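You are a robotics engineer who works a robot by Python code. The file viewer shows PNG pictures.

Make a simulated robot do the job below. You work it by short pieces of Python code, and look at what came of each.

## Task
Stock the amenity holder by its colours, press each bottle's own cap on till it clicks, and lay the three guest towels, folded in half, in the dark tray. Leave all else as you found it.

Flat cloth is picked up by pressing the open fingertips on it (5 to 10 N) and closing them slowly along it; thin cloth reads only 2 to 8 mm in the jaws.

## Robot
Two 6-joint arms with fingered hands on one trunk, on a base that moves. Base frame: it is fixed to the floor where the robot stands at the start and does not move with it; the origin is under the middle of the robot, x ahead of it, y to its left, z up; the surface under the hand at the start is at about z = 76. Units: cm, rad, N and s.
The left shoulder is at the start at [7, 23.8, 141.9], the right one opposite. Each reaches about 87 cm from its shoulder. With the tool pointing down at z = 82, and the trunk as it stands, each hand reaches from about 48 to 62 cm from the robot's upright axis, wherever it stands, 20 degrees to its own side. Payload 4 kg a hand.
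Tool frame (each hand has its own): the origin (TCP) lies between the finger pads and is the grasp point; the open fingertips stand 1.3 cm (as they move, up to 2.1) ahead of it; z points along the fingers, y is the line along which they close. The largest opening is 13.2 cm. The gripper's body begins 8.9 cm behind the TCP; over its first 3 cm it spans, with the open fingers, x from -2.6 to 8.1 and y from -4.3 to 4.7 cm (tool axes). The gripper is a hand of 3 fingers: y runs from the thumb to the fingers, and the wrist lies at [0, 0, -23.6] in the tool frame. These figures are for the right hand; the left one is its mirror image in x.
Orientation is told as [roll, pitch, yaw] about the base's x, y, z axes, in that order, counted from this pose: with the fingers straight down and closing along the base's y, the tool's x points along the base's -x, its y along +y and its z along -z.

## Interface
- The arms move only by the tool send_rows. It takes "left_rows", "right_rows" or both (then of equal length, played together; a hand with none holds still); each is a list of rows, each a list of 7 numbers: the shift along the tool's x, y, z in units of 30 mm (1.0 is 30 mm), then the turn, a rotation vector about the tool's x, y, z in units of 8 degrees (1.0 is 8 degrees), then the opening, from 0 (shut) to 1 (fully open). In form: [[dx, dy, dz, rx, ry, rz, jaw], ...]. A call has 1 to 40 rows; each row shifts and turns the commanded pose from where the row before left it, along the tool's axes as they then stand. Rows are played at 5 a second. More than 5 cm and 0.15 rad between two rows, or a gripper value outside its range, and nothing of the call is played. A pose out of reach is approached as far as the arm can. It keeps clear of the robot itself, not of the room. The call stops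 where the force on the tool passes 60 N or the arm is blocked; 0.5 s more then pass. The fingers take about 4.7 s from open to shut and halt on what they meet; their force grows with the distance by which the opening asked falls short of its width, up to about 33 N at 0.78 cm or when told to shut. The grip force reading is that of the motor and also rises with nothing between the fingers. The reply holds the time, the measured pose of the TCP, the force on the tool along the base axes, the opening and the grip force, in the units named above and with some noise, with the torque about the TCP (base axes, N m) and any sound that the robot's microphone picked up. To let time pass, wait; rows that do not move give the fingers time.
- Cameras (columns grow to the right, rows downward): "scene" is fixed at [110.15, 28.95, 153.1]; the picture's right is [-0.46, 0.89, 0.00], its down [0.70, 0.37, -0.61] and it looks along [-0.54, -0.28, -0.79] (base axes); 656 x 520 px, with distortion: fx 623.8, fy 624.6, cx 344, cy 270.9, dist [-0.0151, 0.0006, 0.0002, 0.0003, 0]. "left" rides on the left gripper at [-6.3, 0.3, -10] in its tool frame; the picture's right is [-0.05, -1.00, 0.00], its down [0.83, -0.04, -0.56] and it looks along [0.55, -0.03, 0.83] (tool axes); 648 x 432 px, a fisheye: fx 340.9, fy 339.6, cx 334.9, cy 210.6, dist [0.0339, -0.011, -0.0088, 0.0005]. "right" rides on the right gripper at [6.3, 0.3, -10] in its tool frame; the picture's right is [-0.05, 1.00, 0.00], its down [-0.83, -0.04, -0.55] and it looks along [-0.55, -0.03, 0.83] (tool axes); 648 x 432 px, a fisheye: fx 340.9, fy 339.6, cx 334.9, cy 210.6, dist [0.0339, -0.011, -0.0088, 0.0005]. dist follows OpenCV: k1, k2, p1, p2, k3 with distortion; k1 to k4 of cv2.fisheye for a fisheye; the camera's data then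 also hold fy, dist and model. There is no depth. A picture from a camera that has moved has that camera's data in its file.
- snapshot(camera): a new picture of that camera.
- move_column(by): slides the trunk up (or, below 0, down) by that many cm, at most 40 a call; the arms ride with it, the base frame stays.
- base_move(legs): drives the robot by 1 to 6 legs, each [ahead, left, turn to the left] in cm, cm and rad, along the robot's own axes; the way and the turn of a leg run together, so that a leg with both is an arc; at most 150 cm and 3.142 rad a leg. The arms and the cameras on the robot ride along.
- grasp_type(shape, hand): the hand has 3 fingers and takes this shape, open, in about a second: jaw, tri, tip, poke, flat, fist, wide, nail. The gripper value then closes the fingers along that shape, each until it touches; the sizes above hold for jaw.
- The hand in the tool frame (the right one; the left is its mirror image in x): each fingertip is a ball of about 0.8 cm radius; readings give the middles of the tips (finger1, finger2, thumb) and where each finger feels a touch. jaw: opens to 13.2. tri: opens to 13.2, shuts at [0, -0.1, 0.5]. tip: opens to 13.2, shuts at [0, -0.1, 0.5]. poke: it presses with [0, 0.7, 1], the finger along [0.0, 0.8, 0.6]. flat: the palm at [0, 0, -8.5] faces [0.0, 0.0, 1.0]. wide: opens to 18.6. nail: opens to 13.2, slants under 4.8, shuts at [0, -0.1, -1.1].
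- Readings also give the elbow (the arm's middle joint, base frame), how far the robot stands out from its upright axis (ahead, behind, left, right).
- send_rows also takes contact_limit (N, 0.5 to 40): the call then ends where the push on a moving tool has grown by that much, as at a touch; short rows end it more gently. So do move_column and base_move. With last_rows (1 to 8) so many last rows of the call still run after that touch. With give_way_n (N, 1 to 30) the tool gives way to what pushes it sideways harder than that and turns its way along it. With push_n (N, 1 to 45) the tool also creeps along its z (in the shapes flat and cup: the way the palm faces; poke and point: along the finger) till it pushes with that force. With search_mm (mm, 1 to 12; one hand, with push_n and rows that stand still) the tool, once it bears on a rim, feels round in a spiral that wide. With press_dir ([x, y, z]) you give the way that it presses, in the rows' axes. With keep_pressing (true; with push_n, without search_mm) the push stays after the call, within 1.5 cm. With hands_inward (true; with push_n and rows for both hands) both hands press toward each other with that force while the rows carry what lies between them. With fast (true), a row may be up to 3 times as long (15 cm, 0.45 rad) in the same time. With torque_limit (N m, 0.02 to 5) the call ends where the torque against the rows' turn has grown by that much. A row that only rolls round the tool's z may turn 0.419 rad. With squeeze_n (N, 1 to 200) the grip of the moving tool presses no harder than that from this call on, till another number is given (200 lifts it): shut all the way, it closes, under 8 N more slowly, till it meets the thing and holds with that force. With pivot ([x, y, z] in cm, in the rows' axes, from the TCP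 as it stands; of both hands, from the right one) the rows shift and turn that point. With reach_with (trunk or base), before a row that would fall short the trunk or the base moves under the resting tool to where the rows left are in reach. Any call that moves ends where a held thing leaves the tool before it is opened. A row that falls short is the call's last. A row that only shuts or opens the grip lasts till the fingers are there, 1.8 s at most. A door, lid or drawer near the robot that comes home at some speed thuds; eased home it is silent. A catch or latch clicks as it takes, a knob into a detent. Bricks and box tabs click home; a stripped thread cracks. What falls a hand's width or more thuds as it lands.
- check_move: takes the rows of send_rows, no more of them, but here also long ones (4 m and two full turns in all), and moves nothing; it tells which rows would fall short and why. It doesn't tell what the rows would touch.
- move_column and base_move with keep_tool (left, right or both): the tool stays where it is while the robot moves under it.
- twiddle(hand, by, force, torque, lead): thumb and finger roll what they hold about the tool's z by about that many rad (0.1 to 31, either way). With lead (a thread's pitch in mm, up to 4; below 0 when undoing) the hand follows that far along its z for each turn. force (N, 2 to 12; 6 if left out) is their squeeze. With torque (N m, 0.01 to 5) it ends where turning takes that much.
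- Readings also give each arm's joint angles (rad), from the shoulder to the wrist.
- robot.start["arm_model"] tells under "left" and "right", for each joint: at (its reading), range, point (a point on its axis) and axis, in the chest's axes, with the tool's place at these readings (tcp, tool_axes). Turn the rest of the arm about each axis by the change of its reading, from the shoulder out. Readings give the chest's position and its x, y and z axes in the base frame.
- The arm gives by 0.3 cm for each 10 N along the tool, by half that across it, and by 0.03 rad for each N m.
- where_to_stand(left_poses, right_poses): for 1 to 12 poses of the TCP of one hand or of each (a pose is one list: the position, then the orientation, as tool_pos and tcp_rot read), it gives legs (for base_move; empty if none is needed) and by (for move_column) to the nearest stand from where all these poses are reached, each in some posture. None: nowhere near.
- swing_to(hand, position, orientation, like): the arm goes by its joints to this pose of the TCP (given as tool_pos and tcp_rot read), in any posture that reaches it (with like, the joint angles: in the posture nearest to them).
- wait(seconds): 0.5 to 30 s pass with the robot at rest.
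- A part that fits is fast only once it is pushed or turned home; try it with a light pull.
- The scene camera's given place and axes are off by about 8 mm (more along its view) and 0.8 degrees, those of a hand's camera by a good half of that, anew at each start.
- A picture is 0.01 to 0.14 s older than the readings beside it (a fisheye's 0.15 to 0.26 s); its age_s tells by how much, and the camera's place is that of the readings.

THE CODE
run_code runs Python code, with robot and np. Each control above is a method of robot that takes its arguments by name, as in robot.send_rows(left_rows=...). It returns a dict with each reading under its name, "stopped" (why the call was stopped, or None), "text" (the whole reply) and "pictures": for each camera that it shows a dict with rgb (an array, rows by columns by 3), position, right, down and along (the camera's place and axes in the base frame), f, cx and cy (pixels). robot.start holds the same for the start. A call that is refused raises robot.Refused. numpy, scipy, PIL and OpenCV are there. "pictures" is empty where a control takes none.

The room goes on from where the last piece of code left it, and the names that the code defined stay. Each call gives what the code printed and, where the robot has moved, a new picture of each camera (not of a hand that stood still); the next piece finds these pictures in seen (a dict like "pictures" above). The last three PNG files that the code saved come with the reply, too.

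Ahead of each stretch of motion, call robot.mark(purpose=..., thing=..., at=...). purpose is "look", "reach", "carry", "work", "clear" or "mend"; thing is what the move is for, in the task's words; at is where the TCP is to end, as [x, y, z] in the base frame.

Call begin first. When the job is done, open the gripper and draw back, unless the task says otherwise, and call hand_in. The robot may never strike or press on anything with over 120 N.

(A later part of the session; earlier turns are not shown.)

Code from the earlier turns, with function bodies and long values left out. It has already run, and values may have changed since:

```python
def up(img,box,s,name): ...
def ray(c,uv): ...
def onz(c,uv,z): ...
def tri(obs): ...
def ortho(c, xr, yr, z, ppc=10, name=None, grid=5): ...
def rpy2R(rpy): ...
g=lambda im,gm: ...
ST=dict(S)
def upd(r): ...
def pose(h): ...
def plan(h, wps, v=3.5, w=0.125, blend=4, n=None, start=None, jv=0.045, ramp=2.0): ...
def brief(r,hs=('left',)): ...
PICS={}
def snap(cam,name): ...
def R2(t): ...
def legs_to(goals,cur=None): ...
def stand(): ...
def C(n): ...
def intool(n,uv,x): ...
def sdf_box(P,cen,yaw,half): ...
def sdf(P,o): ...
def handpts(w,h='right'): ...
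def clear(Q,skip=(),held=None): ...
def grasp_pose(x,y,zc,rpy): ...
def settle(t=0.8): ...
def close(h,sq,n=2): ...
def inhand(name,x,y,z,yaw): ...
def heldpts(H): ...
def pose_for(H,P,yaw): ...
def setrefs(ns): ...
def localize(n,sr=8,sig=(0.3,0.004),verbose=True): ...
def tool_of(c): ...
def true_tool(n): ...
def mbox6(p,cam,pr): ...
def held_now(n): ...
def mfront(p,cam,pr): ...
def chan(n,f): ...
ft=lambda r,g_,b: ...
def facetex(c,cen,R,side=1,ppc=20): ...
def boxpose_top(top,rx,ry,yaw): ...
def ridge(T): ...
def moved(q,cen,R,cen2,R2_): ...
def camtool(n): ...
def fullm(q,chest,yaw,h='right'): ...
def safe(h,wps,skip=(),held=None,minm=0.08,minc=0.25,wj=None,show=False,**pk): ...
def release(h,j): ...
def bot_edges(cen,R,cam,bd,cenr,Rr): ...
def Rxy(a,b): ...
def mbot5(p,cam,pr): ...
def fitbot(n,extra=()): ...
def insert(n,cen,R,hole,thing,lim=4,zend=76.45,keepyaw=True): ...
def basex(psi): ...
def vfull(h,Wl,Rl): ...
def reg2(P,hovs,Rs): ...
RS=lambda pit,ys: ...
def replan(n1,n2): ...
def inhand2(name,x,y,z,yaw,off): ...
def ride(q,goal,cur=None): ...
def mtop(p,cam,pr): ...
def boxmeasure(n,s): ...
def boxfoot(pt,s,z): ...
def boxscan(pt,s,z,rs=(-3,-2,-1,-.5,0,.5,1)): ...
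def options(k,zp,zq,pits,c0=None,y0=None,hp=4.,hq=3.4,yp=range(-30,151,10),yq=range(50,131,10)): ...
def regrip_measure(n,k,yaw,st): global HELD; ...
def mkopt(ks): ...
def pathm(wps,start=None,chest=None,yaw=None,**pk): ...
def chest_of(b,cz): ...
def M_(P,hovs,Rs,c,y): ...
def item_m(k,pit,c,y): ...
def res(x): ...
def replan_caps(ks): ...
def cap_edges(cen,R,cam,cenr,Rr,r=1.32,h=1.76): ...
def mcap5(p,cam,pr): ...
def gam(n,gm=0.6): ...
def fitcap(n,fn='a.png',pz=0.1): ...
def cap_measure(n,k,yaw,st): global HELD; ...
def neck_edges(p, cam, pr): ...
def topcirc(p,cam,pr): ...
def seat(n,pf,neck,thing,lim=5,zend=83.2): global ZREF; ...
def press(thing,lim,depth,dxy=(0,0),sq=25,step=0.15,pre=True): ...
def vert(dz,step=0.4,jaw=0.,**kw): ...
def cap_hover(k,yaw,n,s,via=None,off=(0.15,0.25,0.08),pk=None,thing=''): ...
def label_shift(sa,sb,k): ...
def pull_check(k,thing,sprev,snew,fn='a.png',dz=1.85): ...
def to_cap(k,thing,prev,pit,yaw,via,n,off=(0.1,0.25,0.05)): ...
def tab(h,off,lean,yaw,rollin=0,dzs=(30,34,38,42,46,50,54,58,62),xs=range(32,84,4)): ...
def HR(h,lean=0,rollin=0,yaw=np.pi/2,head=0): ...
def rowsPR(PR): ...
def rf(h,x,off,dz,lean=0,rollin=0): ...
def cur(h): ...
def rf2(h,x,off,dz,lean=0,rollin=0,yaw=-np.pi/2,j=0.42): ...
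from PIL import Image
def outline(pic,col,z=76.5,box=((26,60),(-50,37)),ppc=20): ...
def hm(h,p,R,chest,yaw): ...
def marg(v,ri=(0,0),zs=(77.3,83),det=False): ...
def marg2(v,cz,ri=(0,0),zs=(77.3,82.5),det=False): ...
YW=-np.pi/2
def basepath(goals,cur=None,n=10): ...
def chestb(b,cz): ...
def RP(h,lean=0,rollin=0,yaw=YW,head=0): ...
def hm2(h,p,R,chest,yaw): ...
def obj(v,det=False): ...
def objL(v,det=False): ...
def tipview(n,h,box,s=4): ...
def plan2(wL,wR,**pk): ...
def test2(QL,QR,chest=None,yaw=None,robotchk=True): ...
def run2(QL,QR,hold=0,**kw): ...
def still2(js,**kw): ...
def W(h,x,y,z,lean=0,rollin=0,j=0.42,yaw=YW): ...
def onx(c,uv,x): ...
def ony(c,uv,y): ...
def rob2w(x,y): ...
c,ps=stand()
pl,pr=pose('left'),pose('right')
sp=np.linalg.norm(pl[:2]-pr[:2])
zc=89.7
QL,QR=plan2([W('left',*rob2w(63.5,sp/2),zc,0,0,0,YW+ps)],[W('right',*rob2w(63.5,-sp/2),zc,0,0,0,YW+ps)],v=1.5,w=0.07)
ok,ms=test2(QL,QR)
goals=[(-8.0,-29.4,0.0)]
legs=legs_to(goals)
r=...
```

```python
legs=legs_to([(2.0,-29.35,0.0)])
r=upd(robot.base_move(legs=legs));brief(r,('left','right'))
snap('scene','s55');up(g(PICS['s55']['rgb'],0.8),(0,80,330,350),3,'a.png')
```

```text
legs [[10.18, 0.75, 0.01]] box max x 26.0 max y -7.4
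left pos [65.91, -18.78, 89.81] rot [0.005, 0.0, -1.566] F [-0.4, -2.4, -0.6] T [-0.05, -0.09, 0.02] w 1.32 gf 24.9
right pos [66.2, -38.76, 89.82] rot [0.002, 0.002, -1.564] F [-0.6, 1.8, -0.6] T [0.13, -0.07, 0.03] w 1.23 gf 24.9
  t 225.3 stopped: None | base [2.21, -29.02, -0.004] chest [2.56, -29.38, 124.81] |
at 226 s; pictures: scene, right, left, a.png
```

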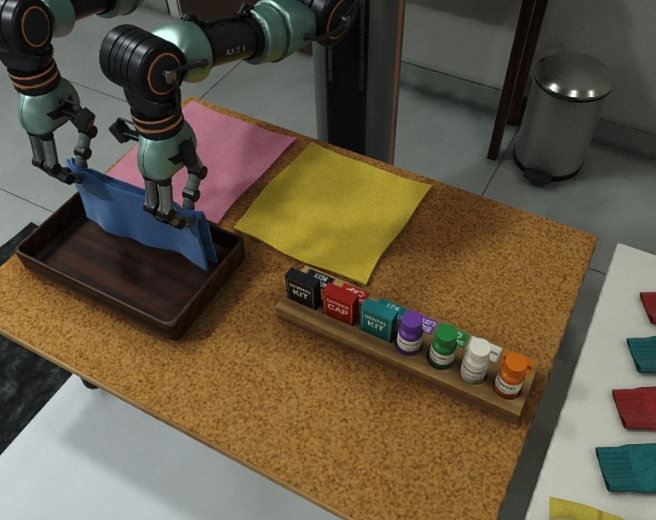

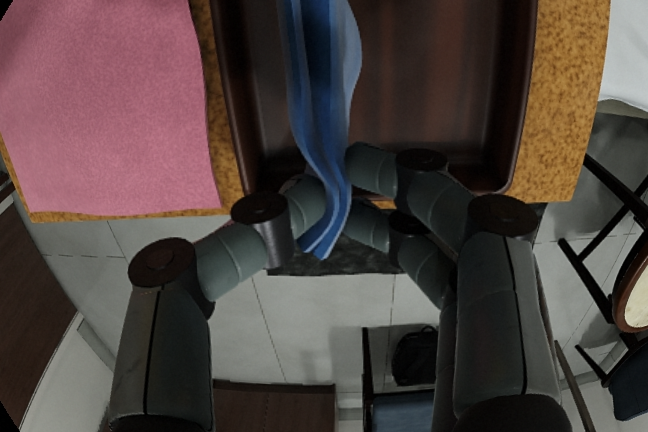

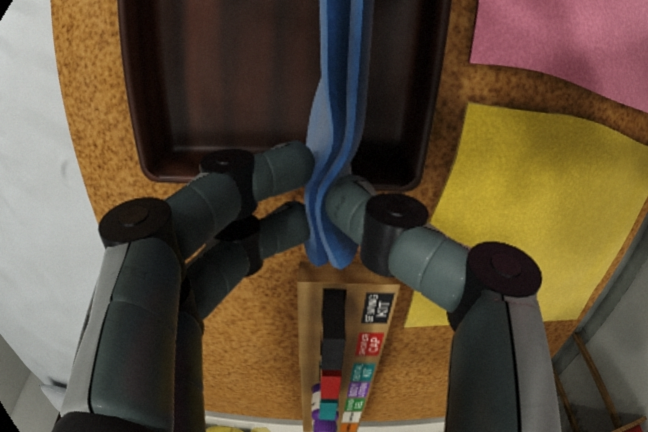

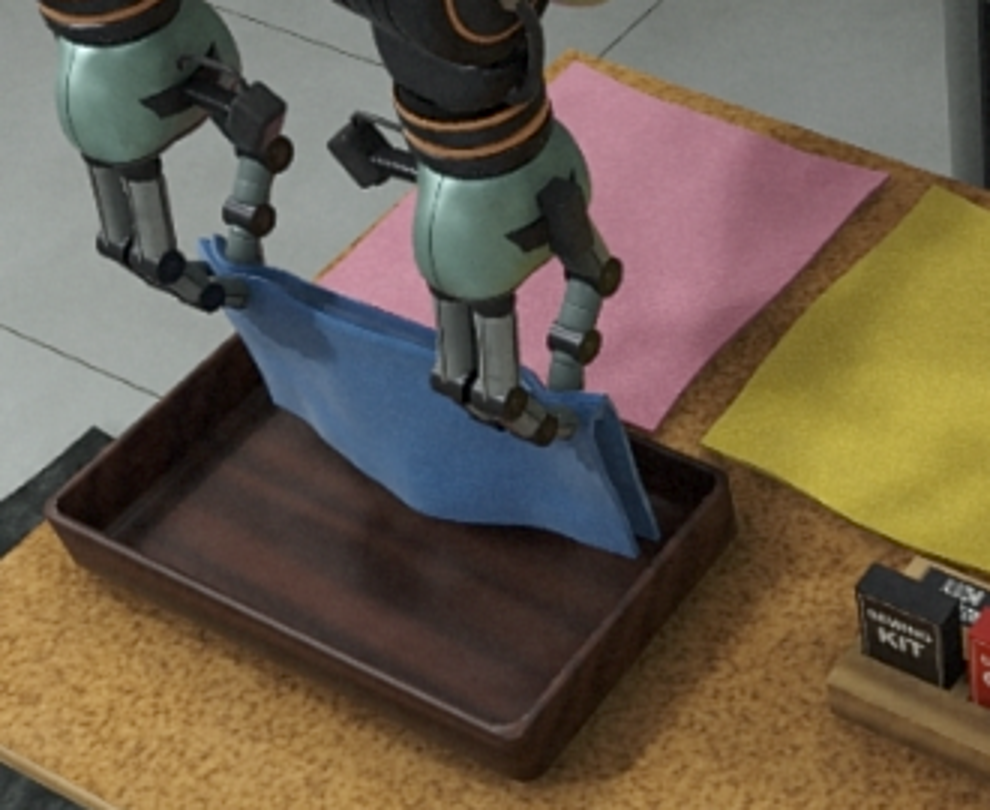

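```python
YM=-29.4;HS=9.93
def both(pts,j=0.0,ym=None,hs=None,ri=0.0):
    ym=YM if ym is None else ym;hs=HS if hs is None else hs
    return ([W('left',p[0],ym+hs,p[1],p[2],ri,p[3] if len(p)>3 else j) for p in pts],[W('right',p[0],ym-hs,p[1],p[2],ri,p[3] if len(p)>3 else j) for p in pts])
out=[(73,92.6,0.24),(81,92.6,0.59),(81.3,89.3,0.63)]
lay=[(78.5,87.3,0.52),(74,85.3,0.34),(69.5,82.3,0.16),(66.9,79.8,0.07)]
QL,QR=plan2(*both(out),v=2.0,w=0.09,blend=2.5)
ok,ms=test2(QL,QR);print(ms['right'].round(2))
wl,wr=both(lay)
QL2=plan('left',wl,v=1.3,w=0.06,blend=2,start=QL[-1]);QR2=plan('right',wr,v=1.3,w=0.06,blend=2,start=QR[-1],n=len(QL2)-1)
_,ms2=test2(QL2,QR2,robotchk=False);print(ms2['right'].round(2),ms2['left'].round(2))
def trayclear(Q,h,wj=None):
    best=99
    for q in Q:
        P,r=handpts(max(q[6]*13.2,0.5) if wj is None else wj,h);P=q[:3]+np.array([0.2,0.15,0])+P@rpy2R(q[3:6]).T
        d=np.min([sdf_box(P,c,0,s) for c,s in (([60.45,-29.25,78.4],[.25,15.35,2.2]),([78.5,-29.25,78.4],[.25,15.35,2.2]),([69.5,-14.15,78.4],[9.2,.25,2.2]),([69.5,-44.35,78.4],[9.2,.25,2.2]))],0)
        best=min(best,(d-r).min())
    return round(float(best),2)
print(trayclear(QL2,'left'),trayclear(QR2,'right'),trayclear(QR2[-1:],'right',3.3),trayclear(QR2[-1:],'right',2.6))
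if ok:
    r=run2(QL,QR)
    snap('scene','s56');up(g(PICS['s56']['rgb'],0.8),(0,100,300,370),3,'a.png')
```

```text
rows 12 margins L 0.07 R 0.06 camera gap 3.7 every row is in reach
[0.06 0.06 0.06 0.06 0.07 0.07 0.07 0.08 0.08 0.08 0.08 0.09 0.09]
rows 16 margins L 0.05 R 0.05 camera gap 3.7 
[0.09 0.09 0.09 0.08 0.08 0.08 0.08 0.07 0.07 0.06 0.06 0.06 0.06 0.06 0.05 0.05 0.05] [0.1  0.1  0.09 0.09 0.09 0.08 0.08 0.07 0.07 0.07 0.06 0.06 0.06 0.06 0.06 0.06 0.05]
1.68 1.68 1.33 1.46
left pos [81.39, -19.51, 89.27] rot [0.627, -0.003, -1.569] F [-0.4, -0.8, -0.7] T [-0.11, -0.06, -0.06] w 1.08 gf 24.7
right pos [81.36, -39.34, 89.24] rot [0.63, 0.0, -1.566] F [0.1, 0.9, -0.2] T [0.05, 0.05, 0.06] w 1.03 gf 25.0
  t 230.2 stopped: None | base [2.2, -29.02, -0.004] chest [2.62, -29.39, 124.81] | left joints allow a turn about the tool's z of: [3.142, -2.793] / right joints allow a turn about the tool's z of: [2.793, -3.142]
at 231 s; pictures: scene, right, left, a.png
```

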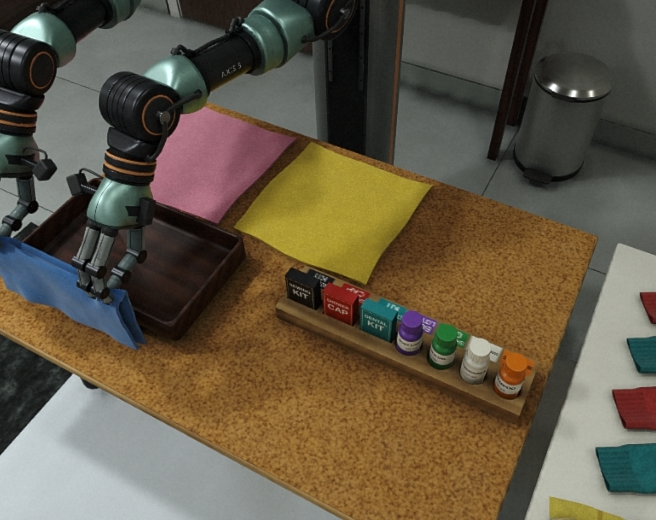

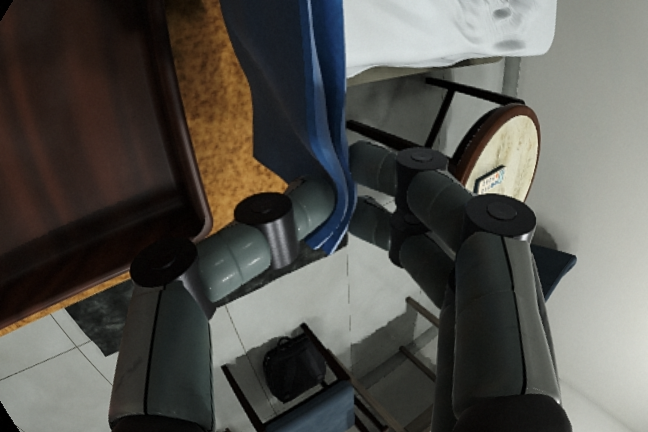

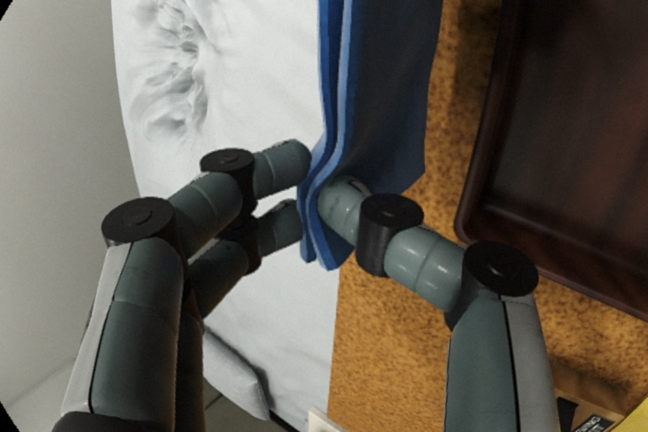

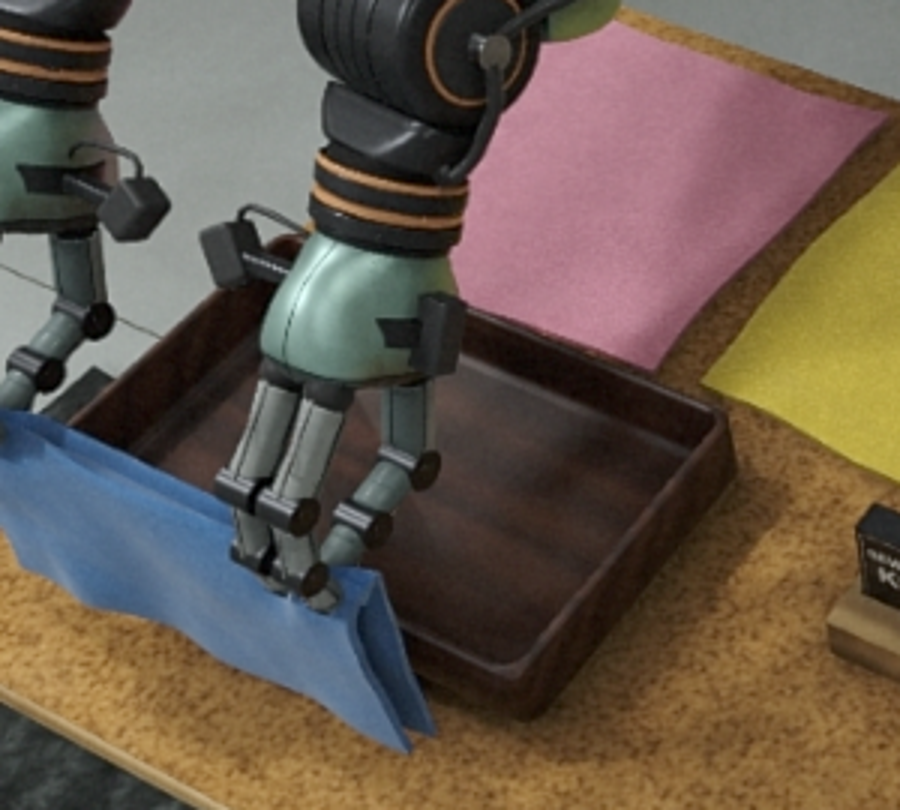

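```python
lay=[(78.5,87.3,0.52),(74,85.3,0.34),(69.5,82.2,0.16),(66.6,79.6,0.06)]
QL,QR=plan2(*both(lay),v=1.4,w=0.06,blend=2)
ok,ms=test2(QL,QR);print(trayclear(QR,'right'),trayclear(QR[-1:],'right',3.3))
if ok:
    r=run2(QL,QR)
    snap('scene','s57');up(g(PICS['s57']['rgb'],0.8),(0,120,270,350),4,'a.png')
```

```text
rows 15 margins L 0.05 R 0.05 camera gap 3.7 every row is in reach
1.36 1.01
left pos [66.62, -19.39, 79.52] rot [0.065, -0.002, -1.572] F [-0.2, -1.3, 0.0] T [-0.05, -0.05, 0.0] w 0.86 gf 24.5
right pos [66.59, -39.22, 79.61] rot [0.058, 0.002, -1.574] F [-0.1, 0.8, -0.2] T [0.13, -0.05, 0.02] w 0.95 gf 25.0
  t 234.1 stopped: None | base [2.21, -29.02, -0.004] chest [2.59, -29.38, 124.81] | left joints allow a turn about the tool's z of: [3.142, -2.793] / right joints allow a turn about the tool's z of: [2.793, -3.142]
at 234 s; pictures: scene, right, left, a.png
```

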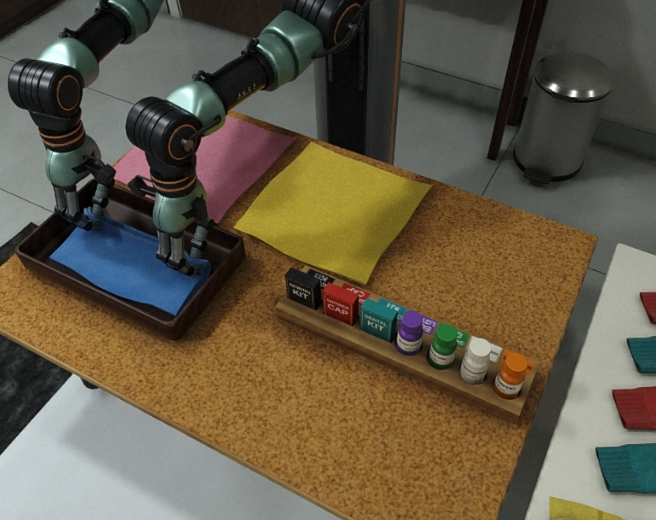

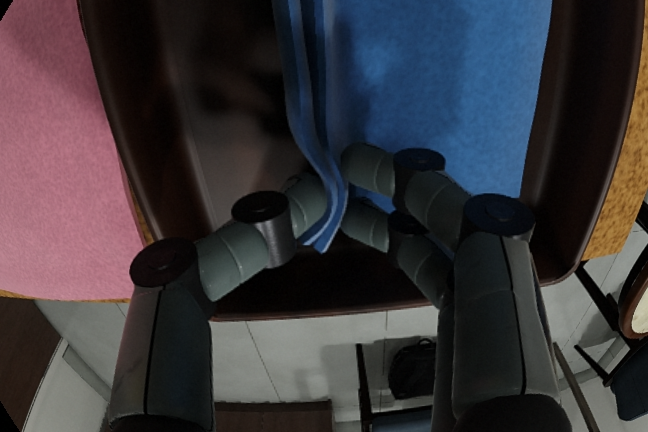

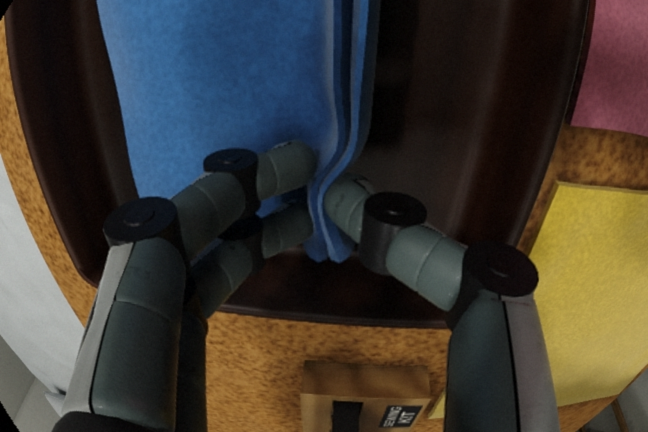

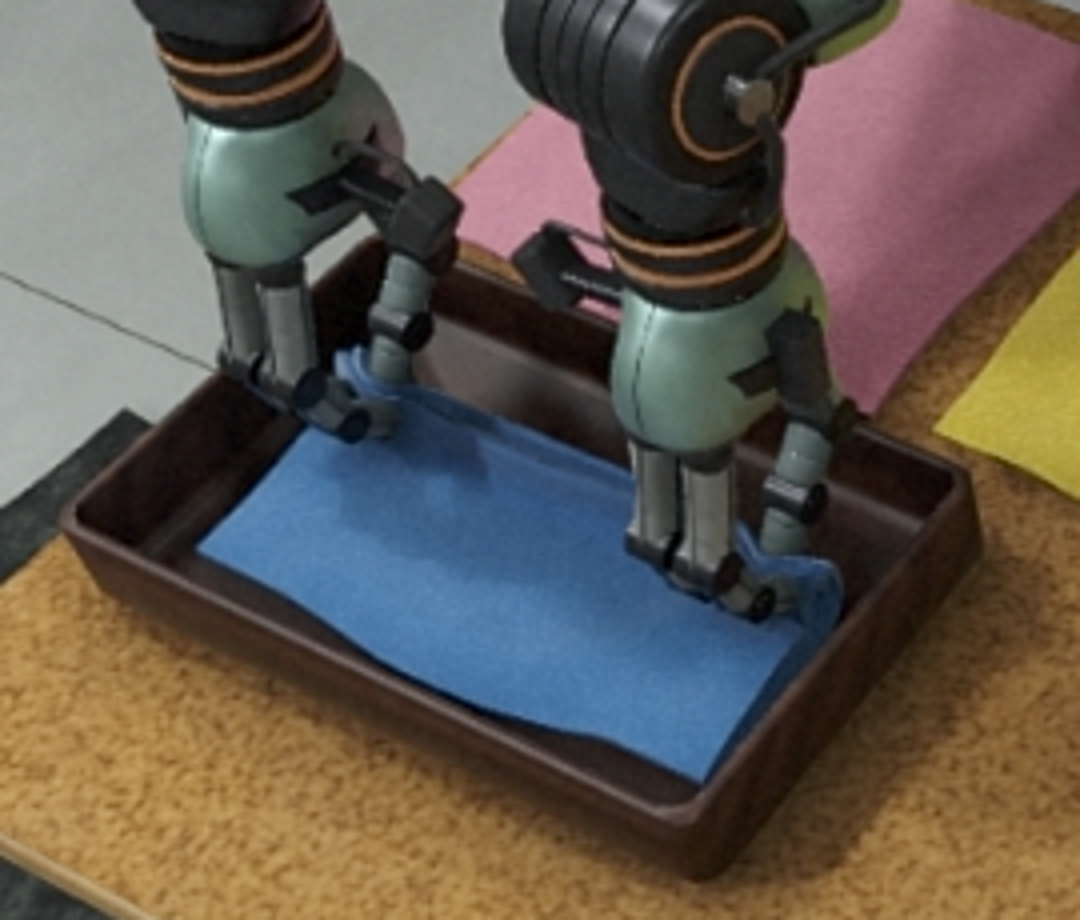

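```python
robot.mark(purpose="clear",thing="blue towel",at=[66.6,-29.4,86])
r=still2([0.12,0.17,0.22,0.26])
snap('scene','s58');up(g(PICS['s58']['rgb'],0.8),(0,120,270,350),4,'b.png')
QL,QR=plan2(*both([(66.4,81.8,0.05,0.28),(66.0,86,0.012,0.36)]),v=1.3,w=0.06,blend=2)
ok,ms=test2(QL,QR);print(trayclear(QR,'right'))
if ok:
    r=run2(QL,QR)
    snap('scene','s59');up(g(PICS['s59']['rgb'],0.8),(0,120,270,350),4,'a.png')
```

```text
left pos [66.64, -19.39, 79.56] rot [0.065, -0.002, -1.572] F [-0.4, 0.4, -0.5] T [-0.06, -0.06, 0.01] w 3.43 gf 0.1
right pos [66.6, -39.25, 79.63] rot [0.058, 0.0, -1.574] F [-0.3, -1.0, -0.2] T [0.17, -0.04, 0.01] w 3.3 gf 0.1
  t 236.2 stopped: None | base [2.21, -29.02, -0.004] chest [2.58, -29.39, 124.81] | left joints allow a turn about the tool's z of: [3.142, -2.793] / right joints allow a turn about the tool's z of: [2.793, -3.142]
rows 7 margins L 0.05 R 0.04 camera gap 3.7 every row is in reach
1.01
left pos [65.99, -19.51, 86.04] rot [0.009, 0.002, -1.573] F [-0.5, 0.2, -0.4] T [-0.05, -0.08, 0.0] w 4.69 gf 0.0
right pos [65.94, -39.3, 85.96] rot [0.012, -0.002, -1.576] F [0.3, -0.5, -0.2] T [0.08, 0.07, -0.02] w 4.62 gf 0.1
  t 238.1 stopped: None | base [2.2, -29.02, -0.004] chest [2.59, -29.39, 124.81] | left joints allow a turn about the tool's z of: [3.142, -2.793] / right joints allow a turn about the tool's z of: [2.793, -3.142]
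at 238 s; pictures: scene, right, left, b.png, a.png
```

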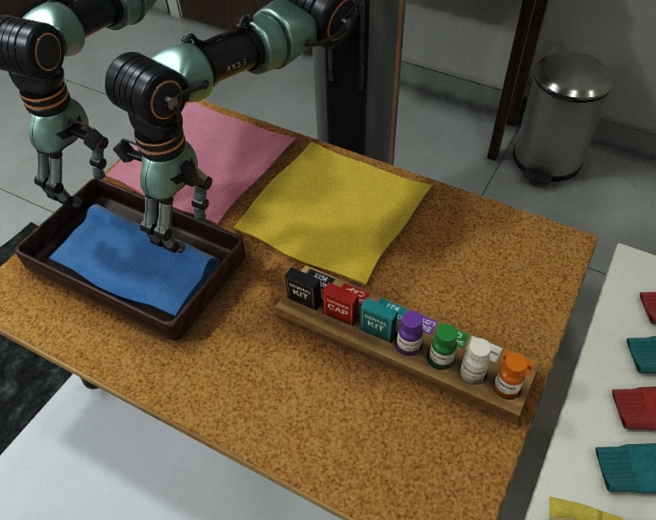

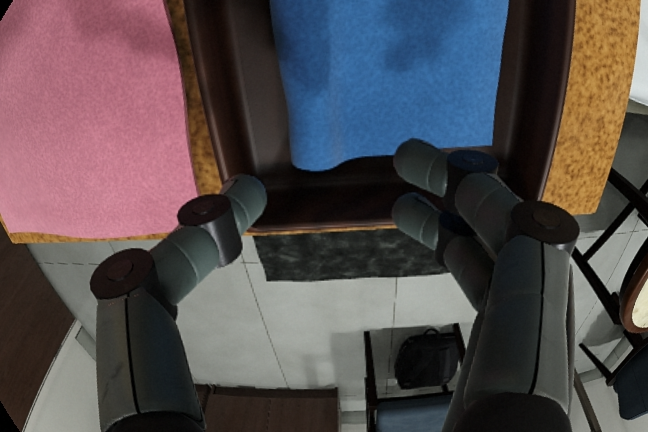

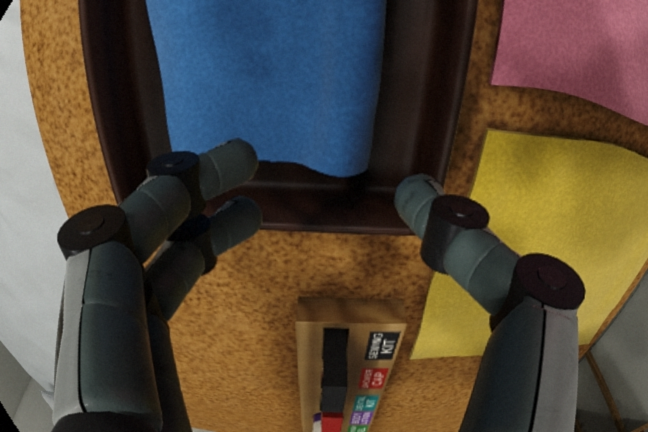

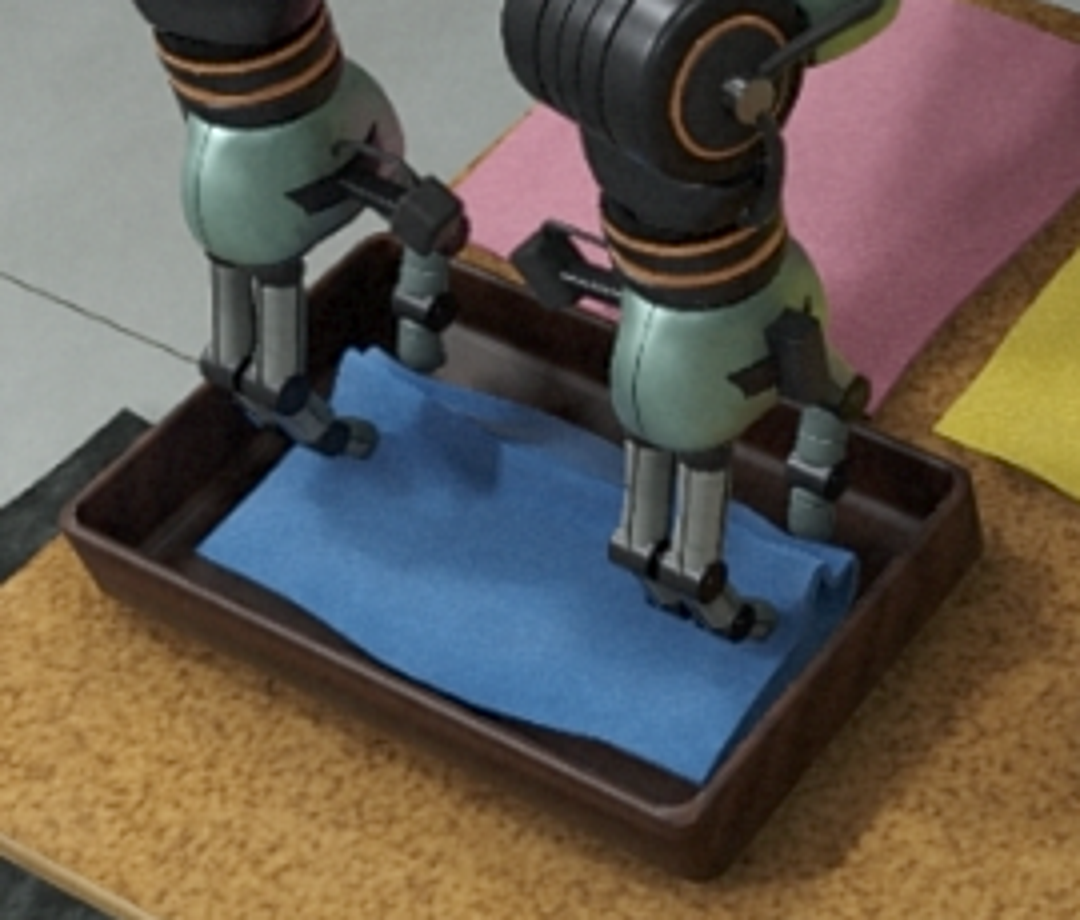

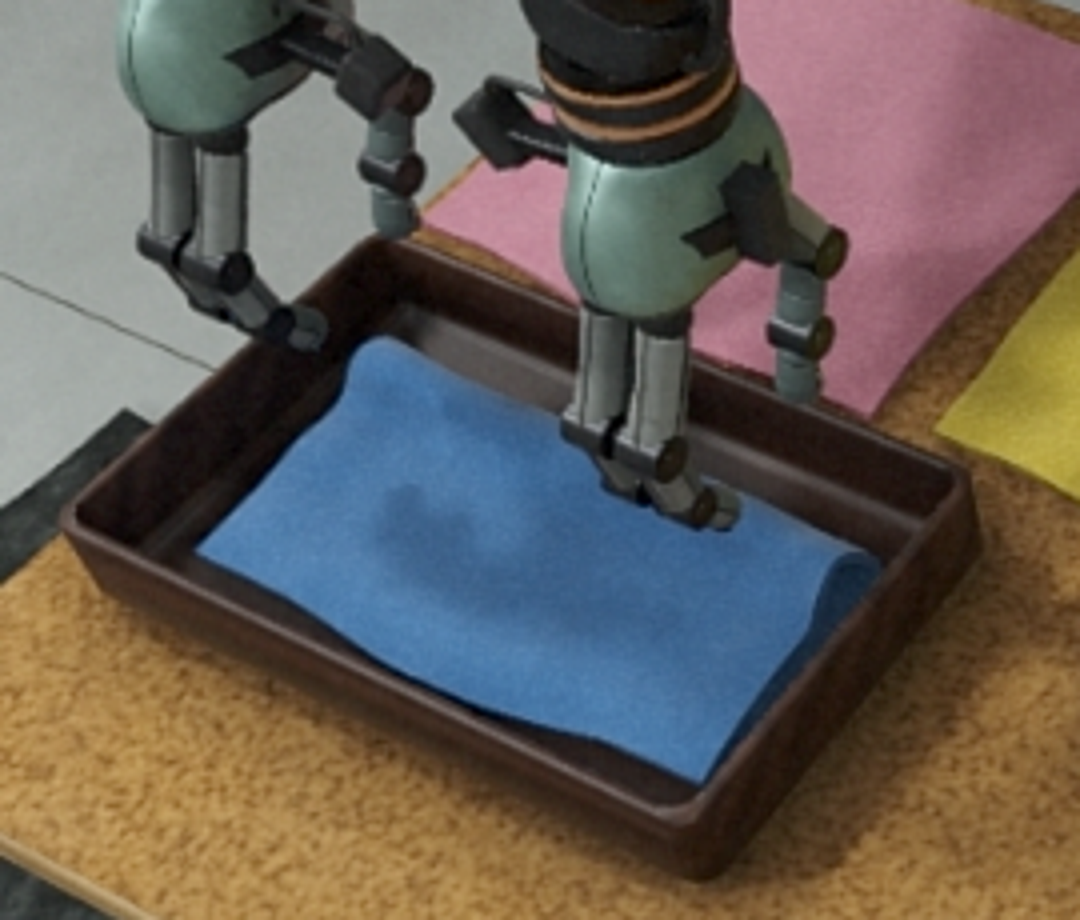

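```python
snap('right','r59');snap('left','l59')
cs,cr,cl=C('s59'),C('r59'),C('l59')
def S4(p): return (p[0]/4-.4,120+p[1]/4-.4)
print('far right corner',tri([(cs,S4((197,552))),(cr,(493,147))]))
print('loop top right',tri([(cs,S4((378,337))),(cr,(312,171))]))
print('loop top left',tri([(cs,S4((850,552))),(cl,(350,177))]))
print('far left corner',onz(cs,S4((703,781)),77.6))
a=ortho(cs,(57,82),(-48,-10),77.5,ppc=14,grid=5);bb=ortho(cr,(57,82),(-48,-29),77.5,ppc=14,grid=5);cc=ortho(cl,(57,82),(-29,-10),77.5,ppc=14,grid=5)
Image.fromarray(np.vstack([a,np.hstack([cc,bb])[:,:a.shape[1]]])).save('a.png')
up(g(PICS['s59']['rgb'],0.6),(160,240,240,325),10,'b.png')
```

```text
far right corner (array([ 75.85, -41.3 ,  77.53]), [0.1, 0.1])
loop top right (array([ 64.43, -41.55,  79.16]), [0.19, 0.19])
loop top left (array([ 65.03, -16.87,  79.46]), [0.06, 0.06])
far left corner [ 75.35 -16.48  77.6 ]
at 238 s; pictures: a.png, b.png
```

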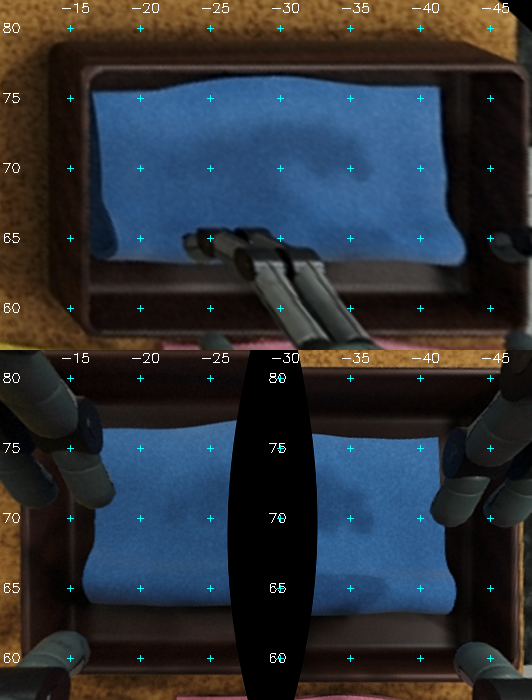

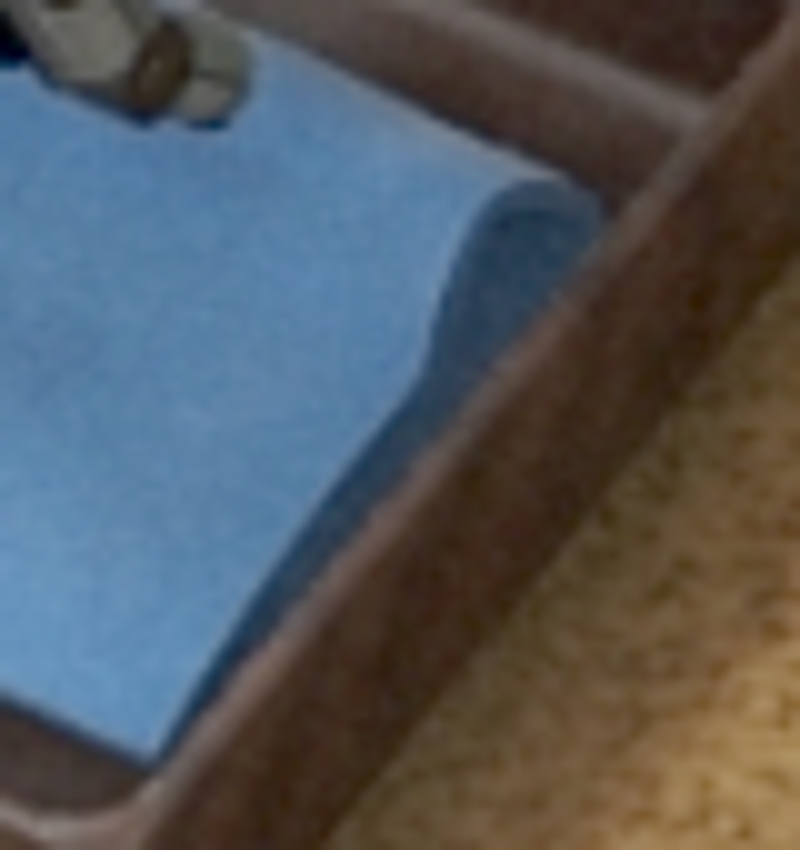

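```python
G2=(-19.1,-6.8,0.0);legs=legs_to([G2])
for h in ('left','right'):
    Qr=ride(np.r_[pose(h),0.36],G2);print(h,Qr[-1,:3].round(1),clear(Qr))
robot.mark(purpose="reach",thing="yellow towel",at=[43.9,-7.1,77.7])
r=upd(robot.base_move(legs=legs));brief(r,('left','right'))
snap('left','l60');snap('right','r60');snap('scene','s60')
a=ortho(C('l60'),(28,60),(-8,12),76.7,ppc=16,grid=5);bb=ortho(C('r60'),(28,60),(-26,-6),76.7,ppc=16,grid=5)
Image.fromarray(np.hstack([a,bb])).save('a.png')
```

```text
legs [[-21.34, 22.18, 0.0]] box max x 26.3 max y 15.2
left [44.7  3.  86. ] {}
right [ 44.7 -16.8  86. ] {}
left pos [44.91, 2.75, 85.98] rot [0.009, 0.002, -1.567] F [-0.4, 0.5, -0.5] T [-0.09, -0.06, 0.01] w 4.69 gf 0.2
right pos [45.01, -17.03, 85.96] rot [0.012, -0.002, -1.569] F [-0.1, -0.9, -0.5] T [0.14, -0.01, 0.0] w 4.62 gf 0.0
  t 240.8 stopped: None | base [-18.83, -7.69, 0.011] chest [-18.4, -7.47, 124.81] |
at 241 s; pictures: scene, right, left, a.png
```

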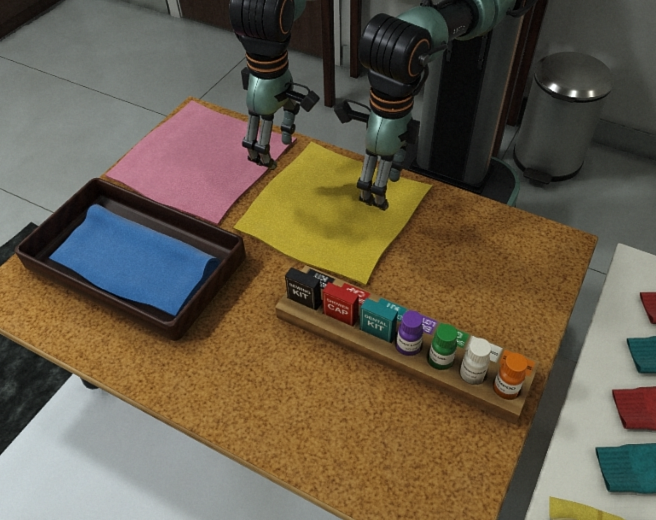

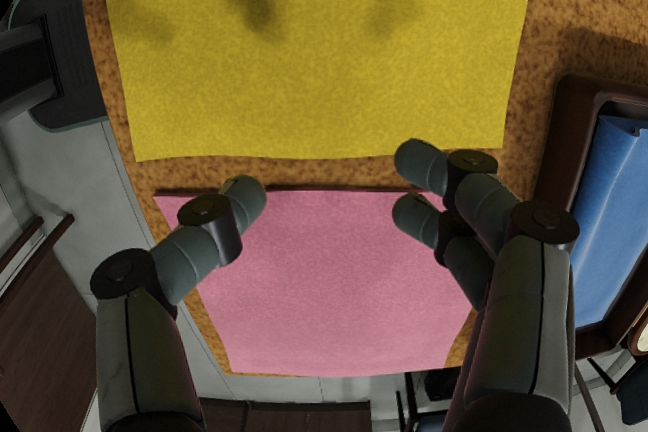

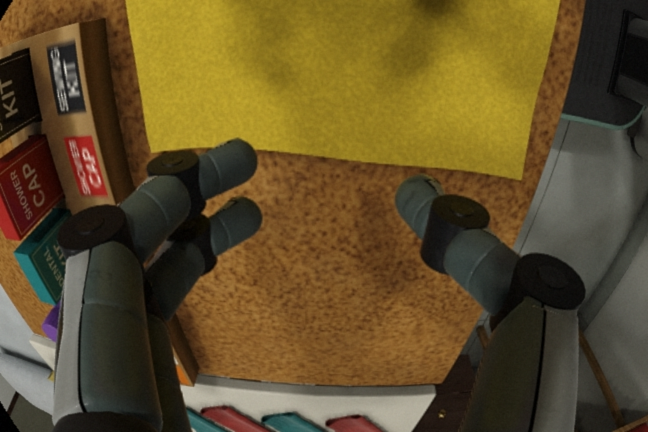

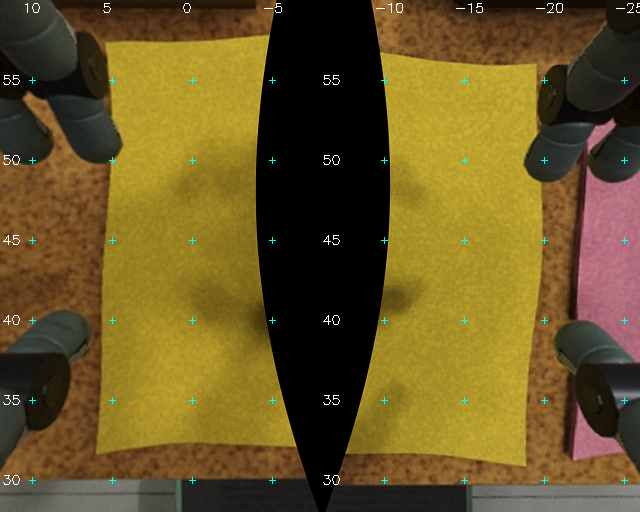

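```python
def pinch(thing,pl,pr):
    QL,QR=plan2([W('left',*pl,81.0,0.01),W('left',*pl,78.2,0.01)],[W('right',*pr,81.0,0.006),W('right',*pr,78.2,0.006)],v=1.5,blend=1.5)
    ok,ms=test2(QL,QR)
    if not ok or min(ms['left'].min(),ms['right'].min())<-0.02: return None
    r=run2(QL,QR)
    if r['stopped']: return None
    robot.mark(purpose="work",thing=thing,at=[(pl[0]+pr[0])/2,(pl[1]+pr[1])/2,77.5])
    return still2([0.42]*5+list(np.linspace(0.42,0,13)[1:])+[0],push_n=7,squeeze_n=25)
r=pinch("yellow towel",(44.25,2.85),(43.72,-17.3))
snap('scene','s61');up(PICS['s61']['rgb'],(210,100,470,320),4,'a.png')
```

```text
rows 8 margins L 0.04 R 0.03 camera gap 3.5 every row is in reach
left pos [44.29, 2.9, 78.2] rot [0.011, 0.002, -1.566] F [-0.5, 0.2, -0.6] T [-0.04, -0.07, 0.02] w 5.41 gf 0.0
right pos [43.68, -17.35, 78.17] rot [0.009, -0.002, -1.569] F [0.1, -0.8, -0.2] T [0.14, 0.02, -0.01] w 5.37 gf 0.0
  t 242.7 stopped: None | base [-18.83, -7.69, 0.011] chest [-18.43, -7.46, 124.81] | left joints allow a turn about the tool's z of: [3.142, -2.793] / right joints allow a turn about the tool's z of: [2.793, -3.142]
left pos [44.57, 2.79, 77.42] rot [0.021, -0.002, -1.566] F [2.5, -0.9, 7.7] T [-0.12, -0.16, 0.01] w 1.56 gf 24.9
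right pos [44.04, -17.27, 77.45] rot [0.023, 0.0, -1.571] F [3.2, 0.2, 7.0] T [0.16, -0.15, -0.02] w 1.5 gf 24.5
  t 249.7 stopped: None | base [-18.83, -7.69, 0.011] chest [-18.57, -7.47, 124.82] | left joints allow a turn about the tool's z of: [3.142, -2.793] / right joints allow a turn about the tool's z of: [2.793, -3.142]
at 250 s; pictures: scene, right, left, a.png
```

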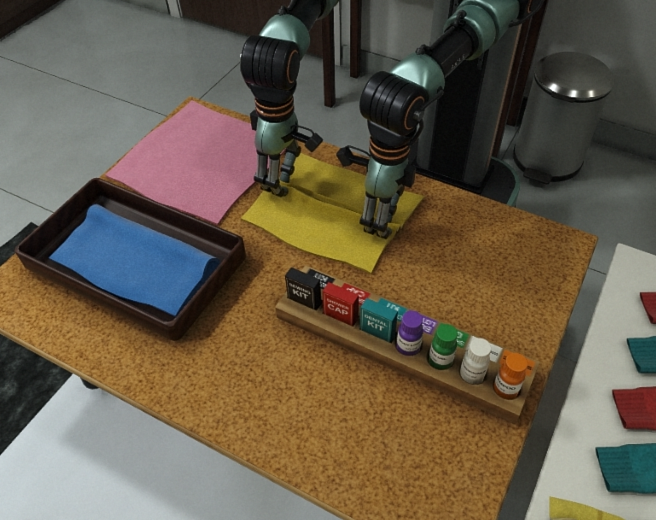

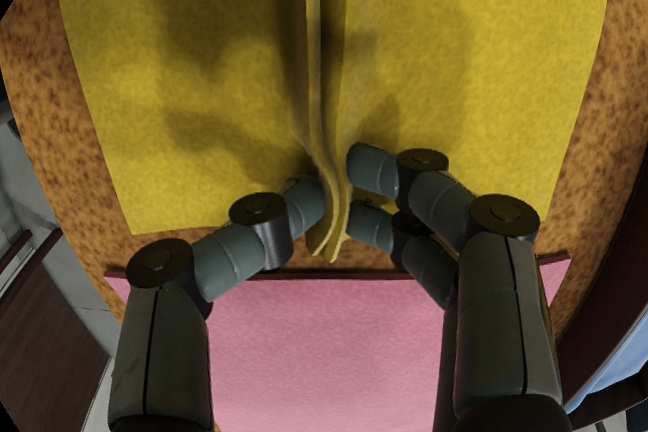

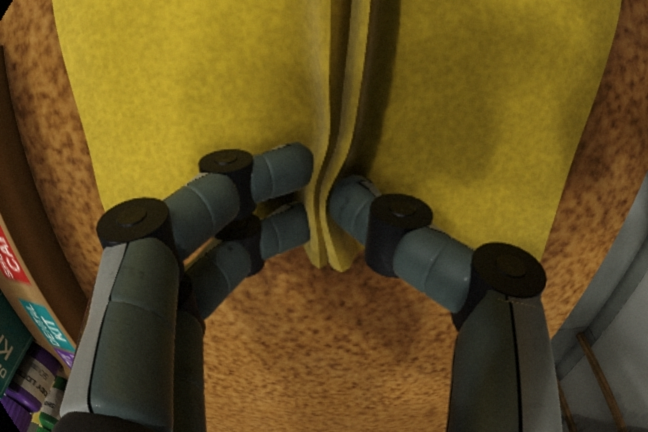

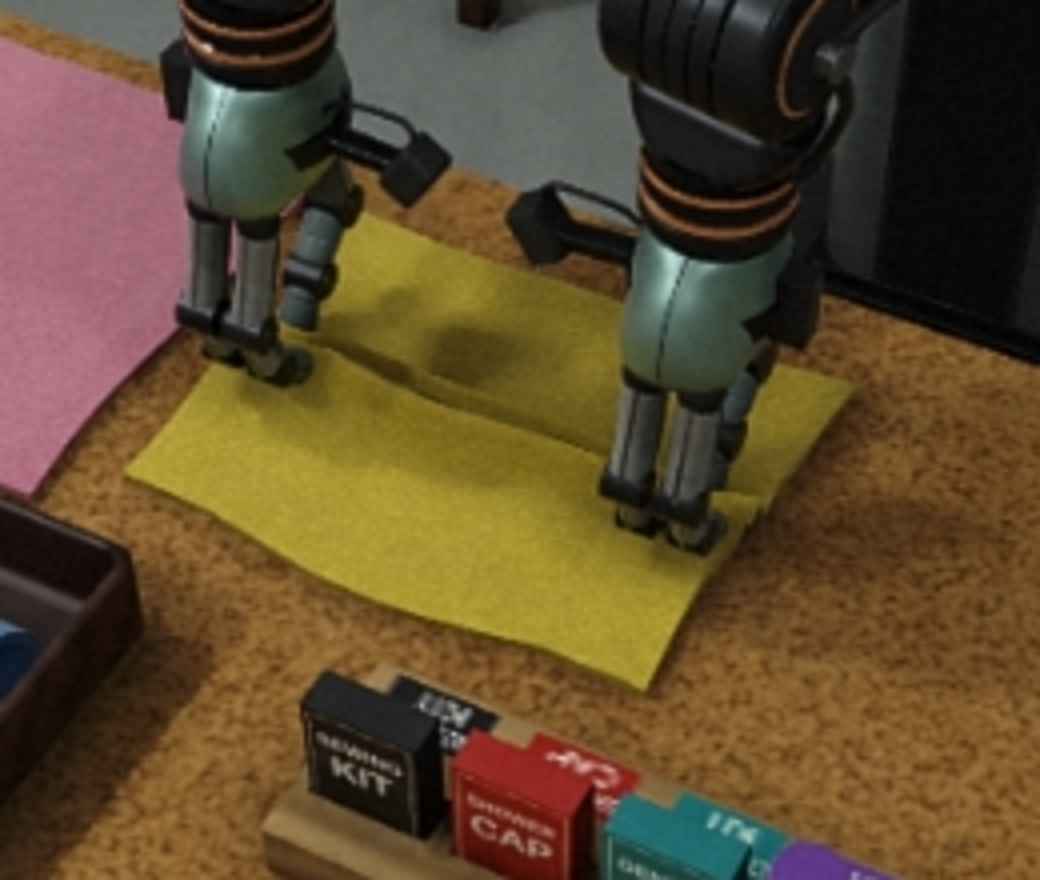

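```python
def lift(thing,z=89.35,xr=62.7):
    c,ps=stand();pl,pr=pose('left'),pose('right');ym=(R2(-ps)@((pl[:2]+pr[:2])/2-c[:2]))[1]
    a=rob2w(xr+0.2,ym+HS);b_=rob2w(xr+0.2,ym-HS)
    QL,QR=plan2([W('left',pl[0],pl[1]-0.08,81,0.02,0,0),W('left',*a,z+0.65,0.012,0,0,YW+ps)],[W('right',pr[0],pr[1]+0.08,81,0.02,0,0),W('right',*b_,z+0.65,0.012,0,0,YW+ps)],v=1.8,blend=1.5)
    ok,ms=test2(QL,QR)
    if not ok: return None
    robot.mark(purpose="work",thing=thing,at=[float((a[0]+b_[0])/2),float((a[1]+b_[1])/2),z])
    return run2(QL,QR)
r=lift("yellow towel")
snap('scene','s62');up(PICS['s62']['rgb'],(210,70,470,290),4,'b.png')
if r and not r['stopped']:
    c,ps=stand();pl,pr=pose('left'),pose('right');b=np.array(ST['robot x, y, heading']);off=R2(-ps)@((pl[:2]+pr[:2])/2-b[:2]);print(off)
    by=-29.25-off[1]
    legs=legs_to([(-8.0,by,0.0),(2.0,by,0.0)])
    robot.mark(purpose="carry",thing="yellow towel",at=[72.7,-29.3,80.6])
    r=upd(robot.base_move(legs=legs));brief(r,('left','right'))
    snap('scene','s63');up(g(PICS['s63']['rgb'],0.8),(0,120,270,350),4,'a.png')
```

```text
rows 9 margins L 0.03 R 0.03 camera gap 3.7 every row is in reach
left pos [44.04, 2.75, 89.54] rot [0.0, 0.002, -1.567] F [-0.7, -1.3, -0.8] T [-0.06, -0.13, -0.02] w 1.32 gf 25.2
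right pos [44.28, -17.26, 89.39] rot [-0.003, 0.0, -1.564] F [-0.2, 0.9, -0.3] T [0.11, -0.03, -0.03] w 1.5 gf 25.0
  t 252.5 stopped: None | base [-18.83, -7.69, 0.011] chest [-18.42, -7.46, 124.81] | left joints allow a turn about the tool's z of: [3.142, -2.793] / right joints allow a turn about the tool's z of: [2.793, -3.142]
[62.99 -0.26]
legs [[10.71, -21.36, -0.01], [10.0, 0.0, 0.0]] box max x 26.0 max y 14.6
left pos [64.73, -19.64, 89.56] rot [0.0, 0.002, -1.581] F [-0.5, -1.2, -0.5] T [-0.11, -0.1, 0.01] w 1.32 gf 24.7
right pos [64.72, -39.7, 89.42] rot [-0.002, 0.0, -1.578] F [-0.1, 1.1, -0.4] T [0.11, 0.01, -0.03] w 1.47 gf 25.0
  t 256.3 stopped: None | base [1.82, -28.98, -0.008] chest [2.14, -28.97, 124.81] |
at 257 s; pictures: scene, right, left, b.png, a.png
```

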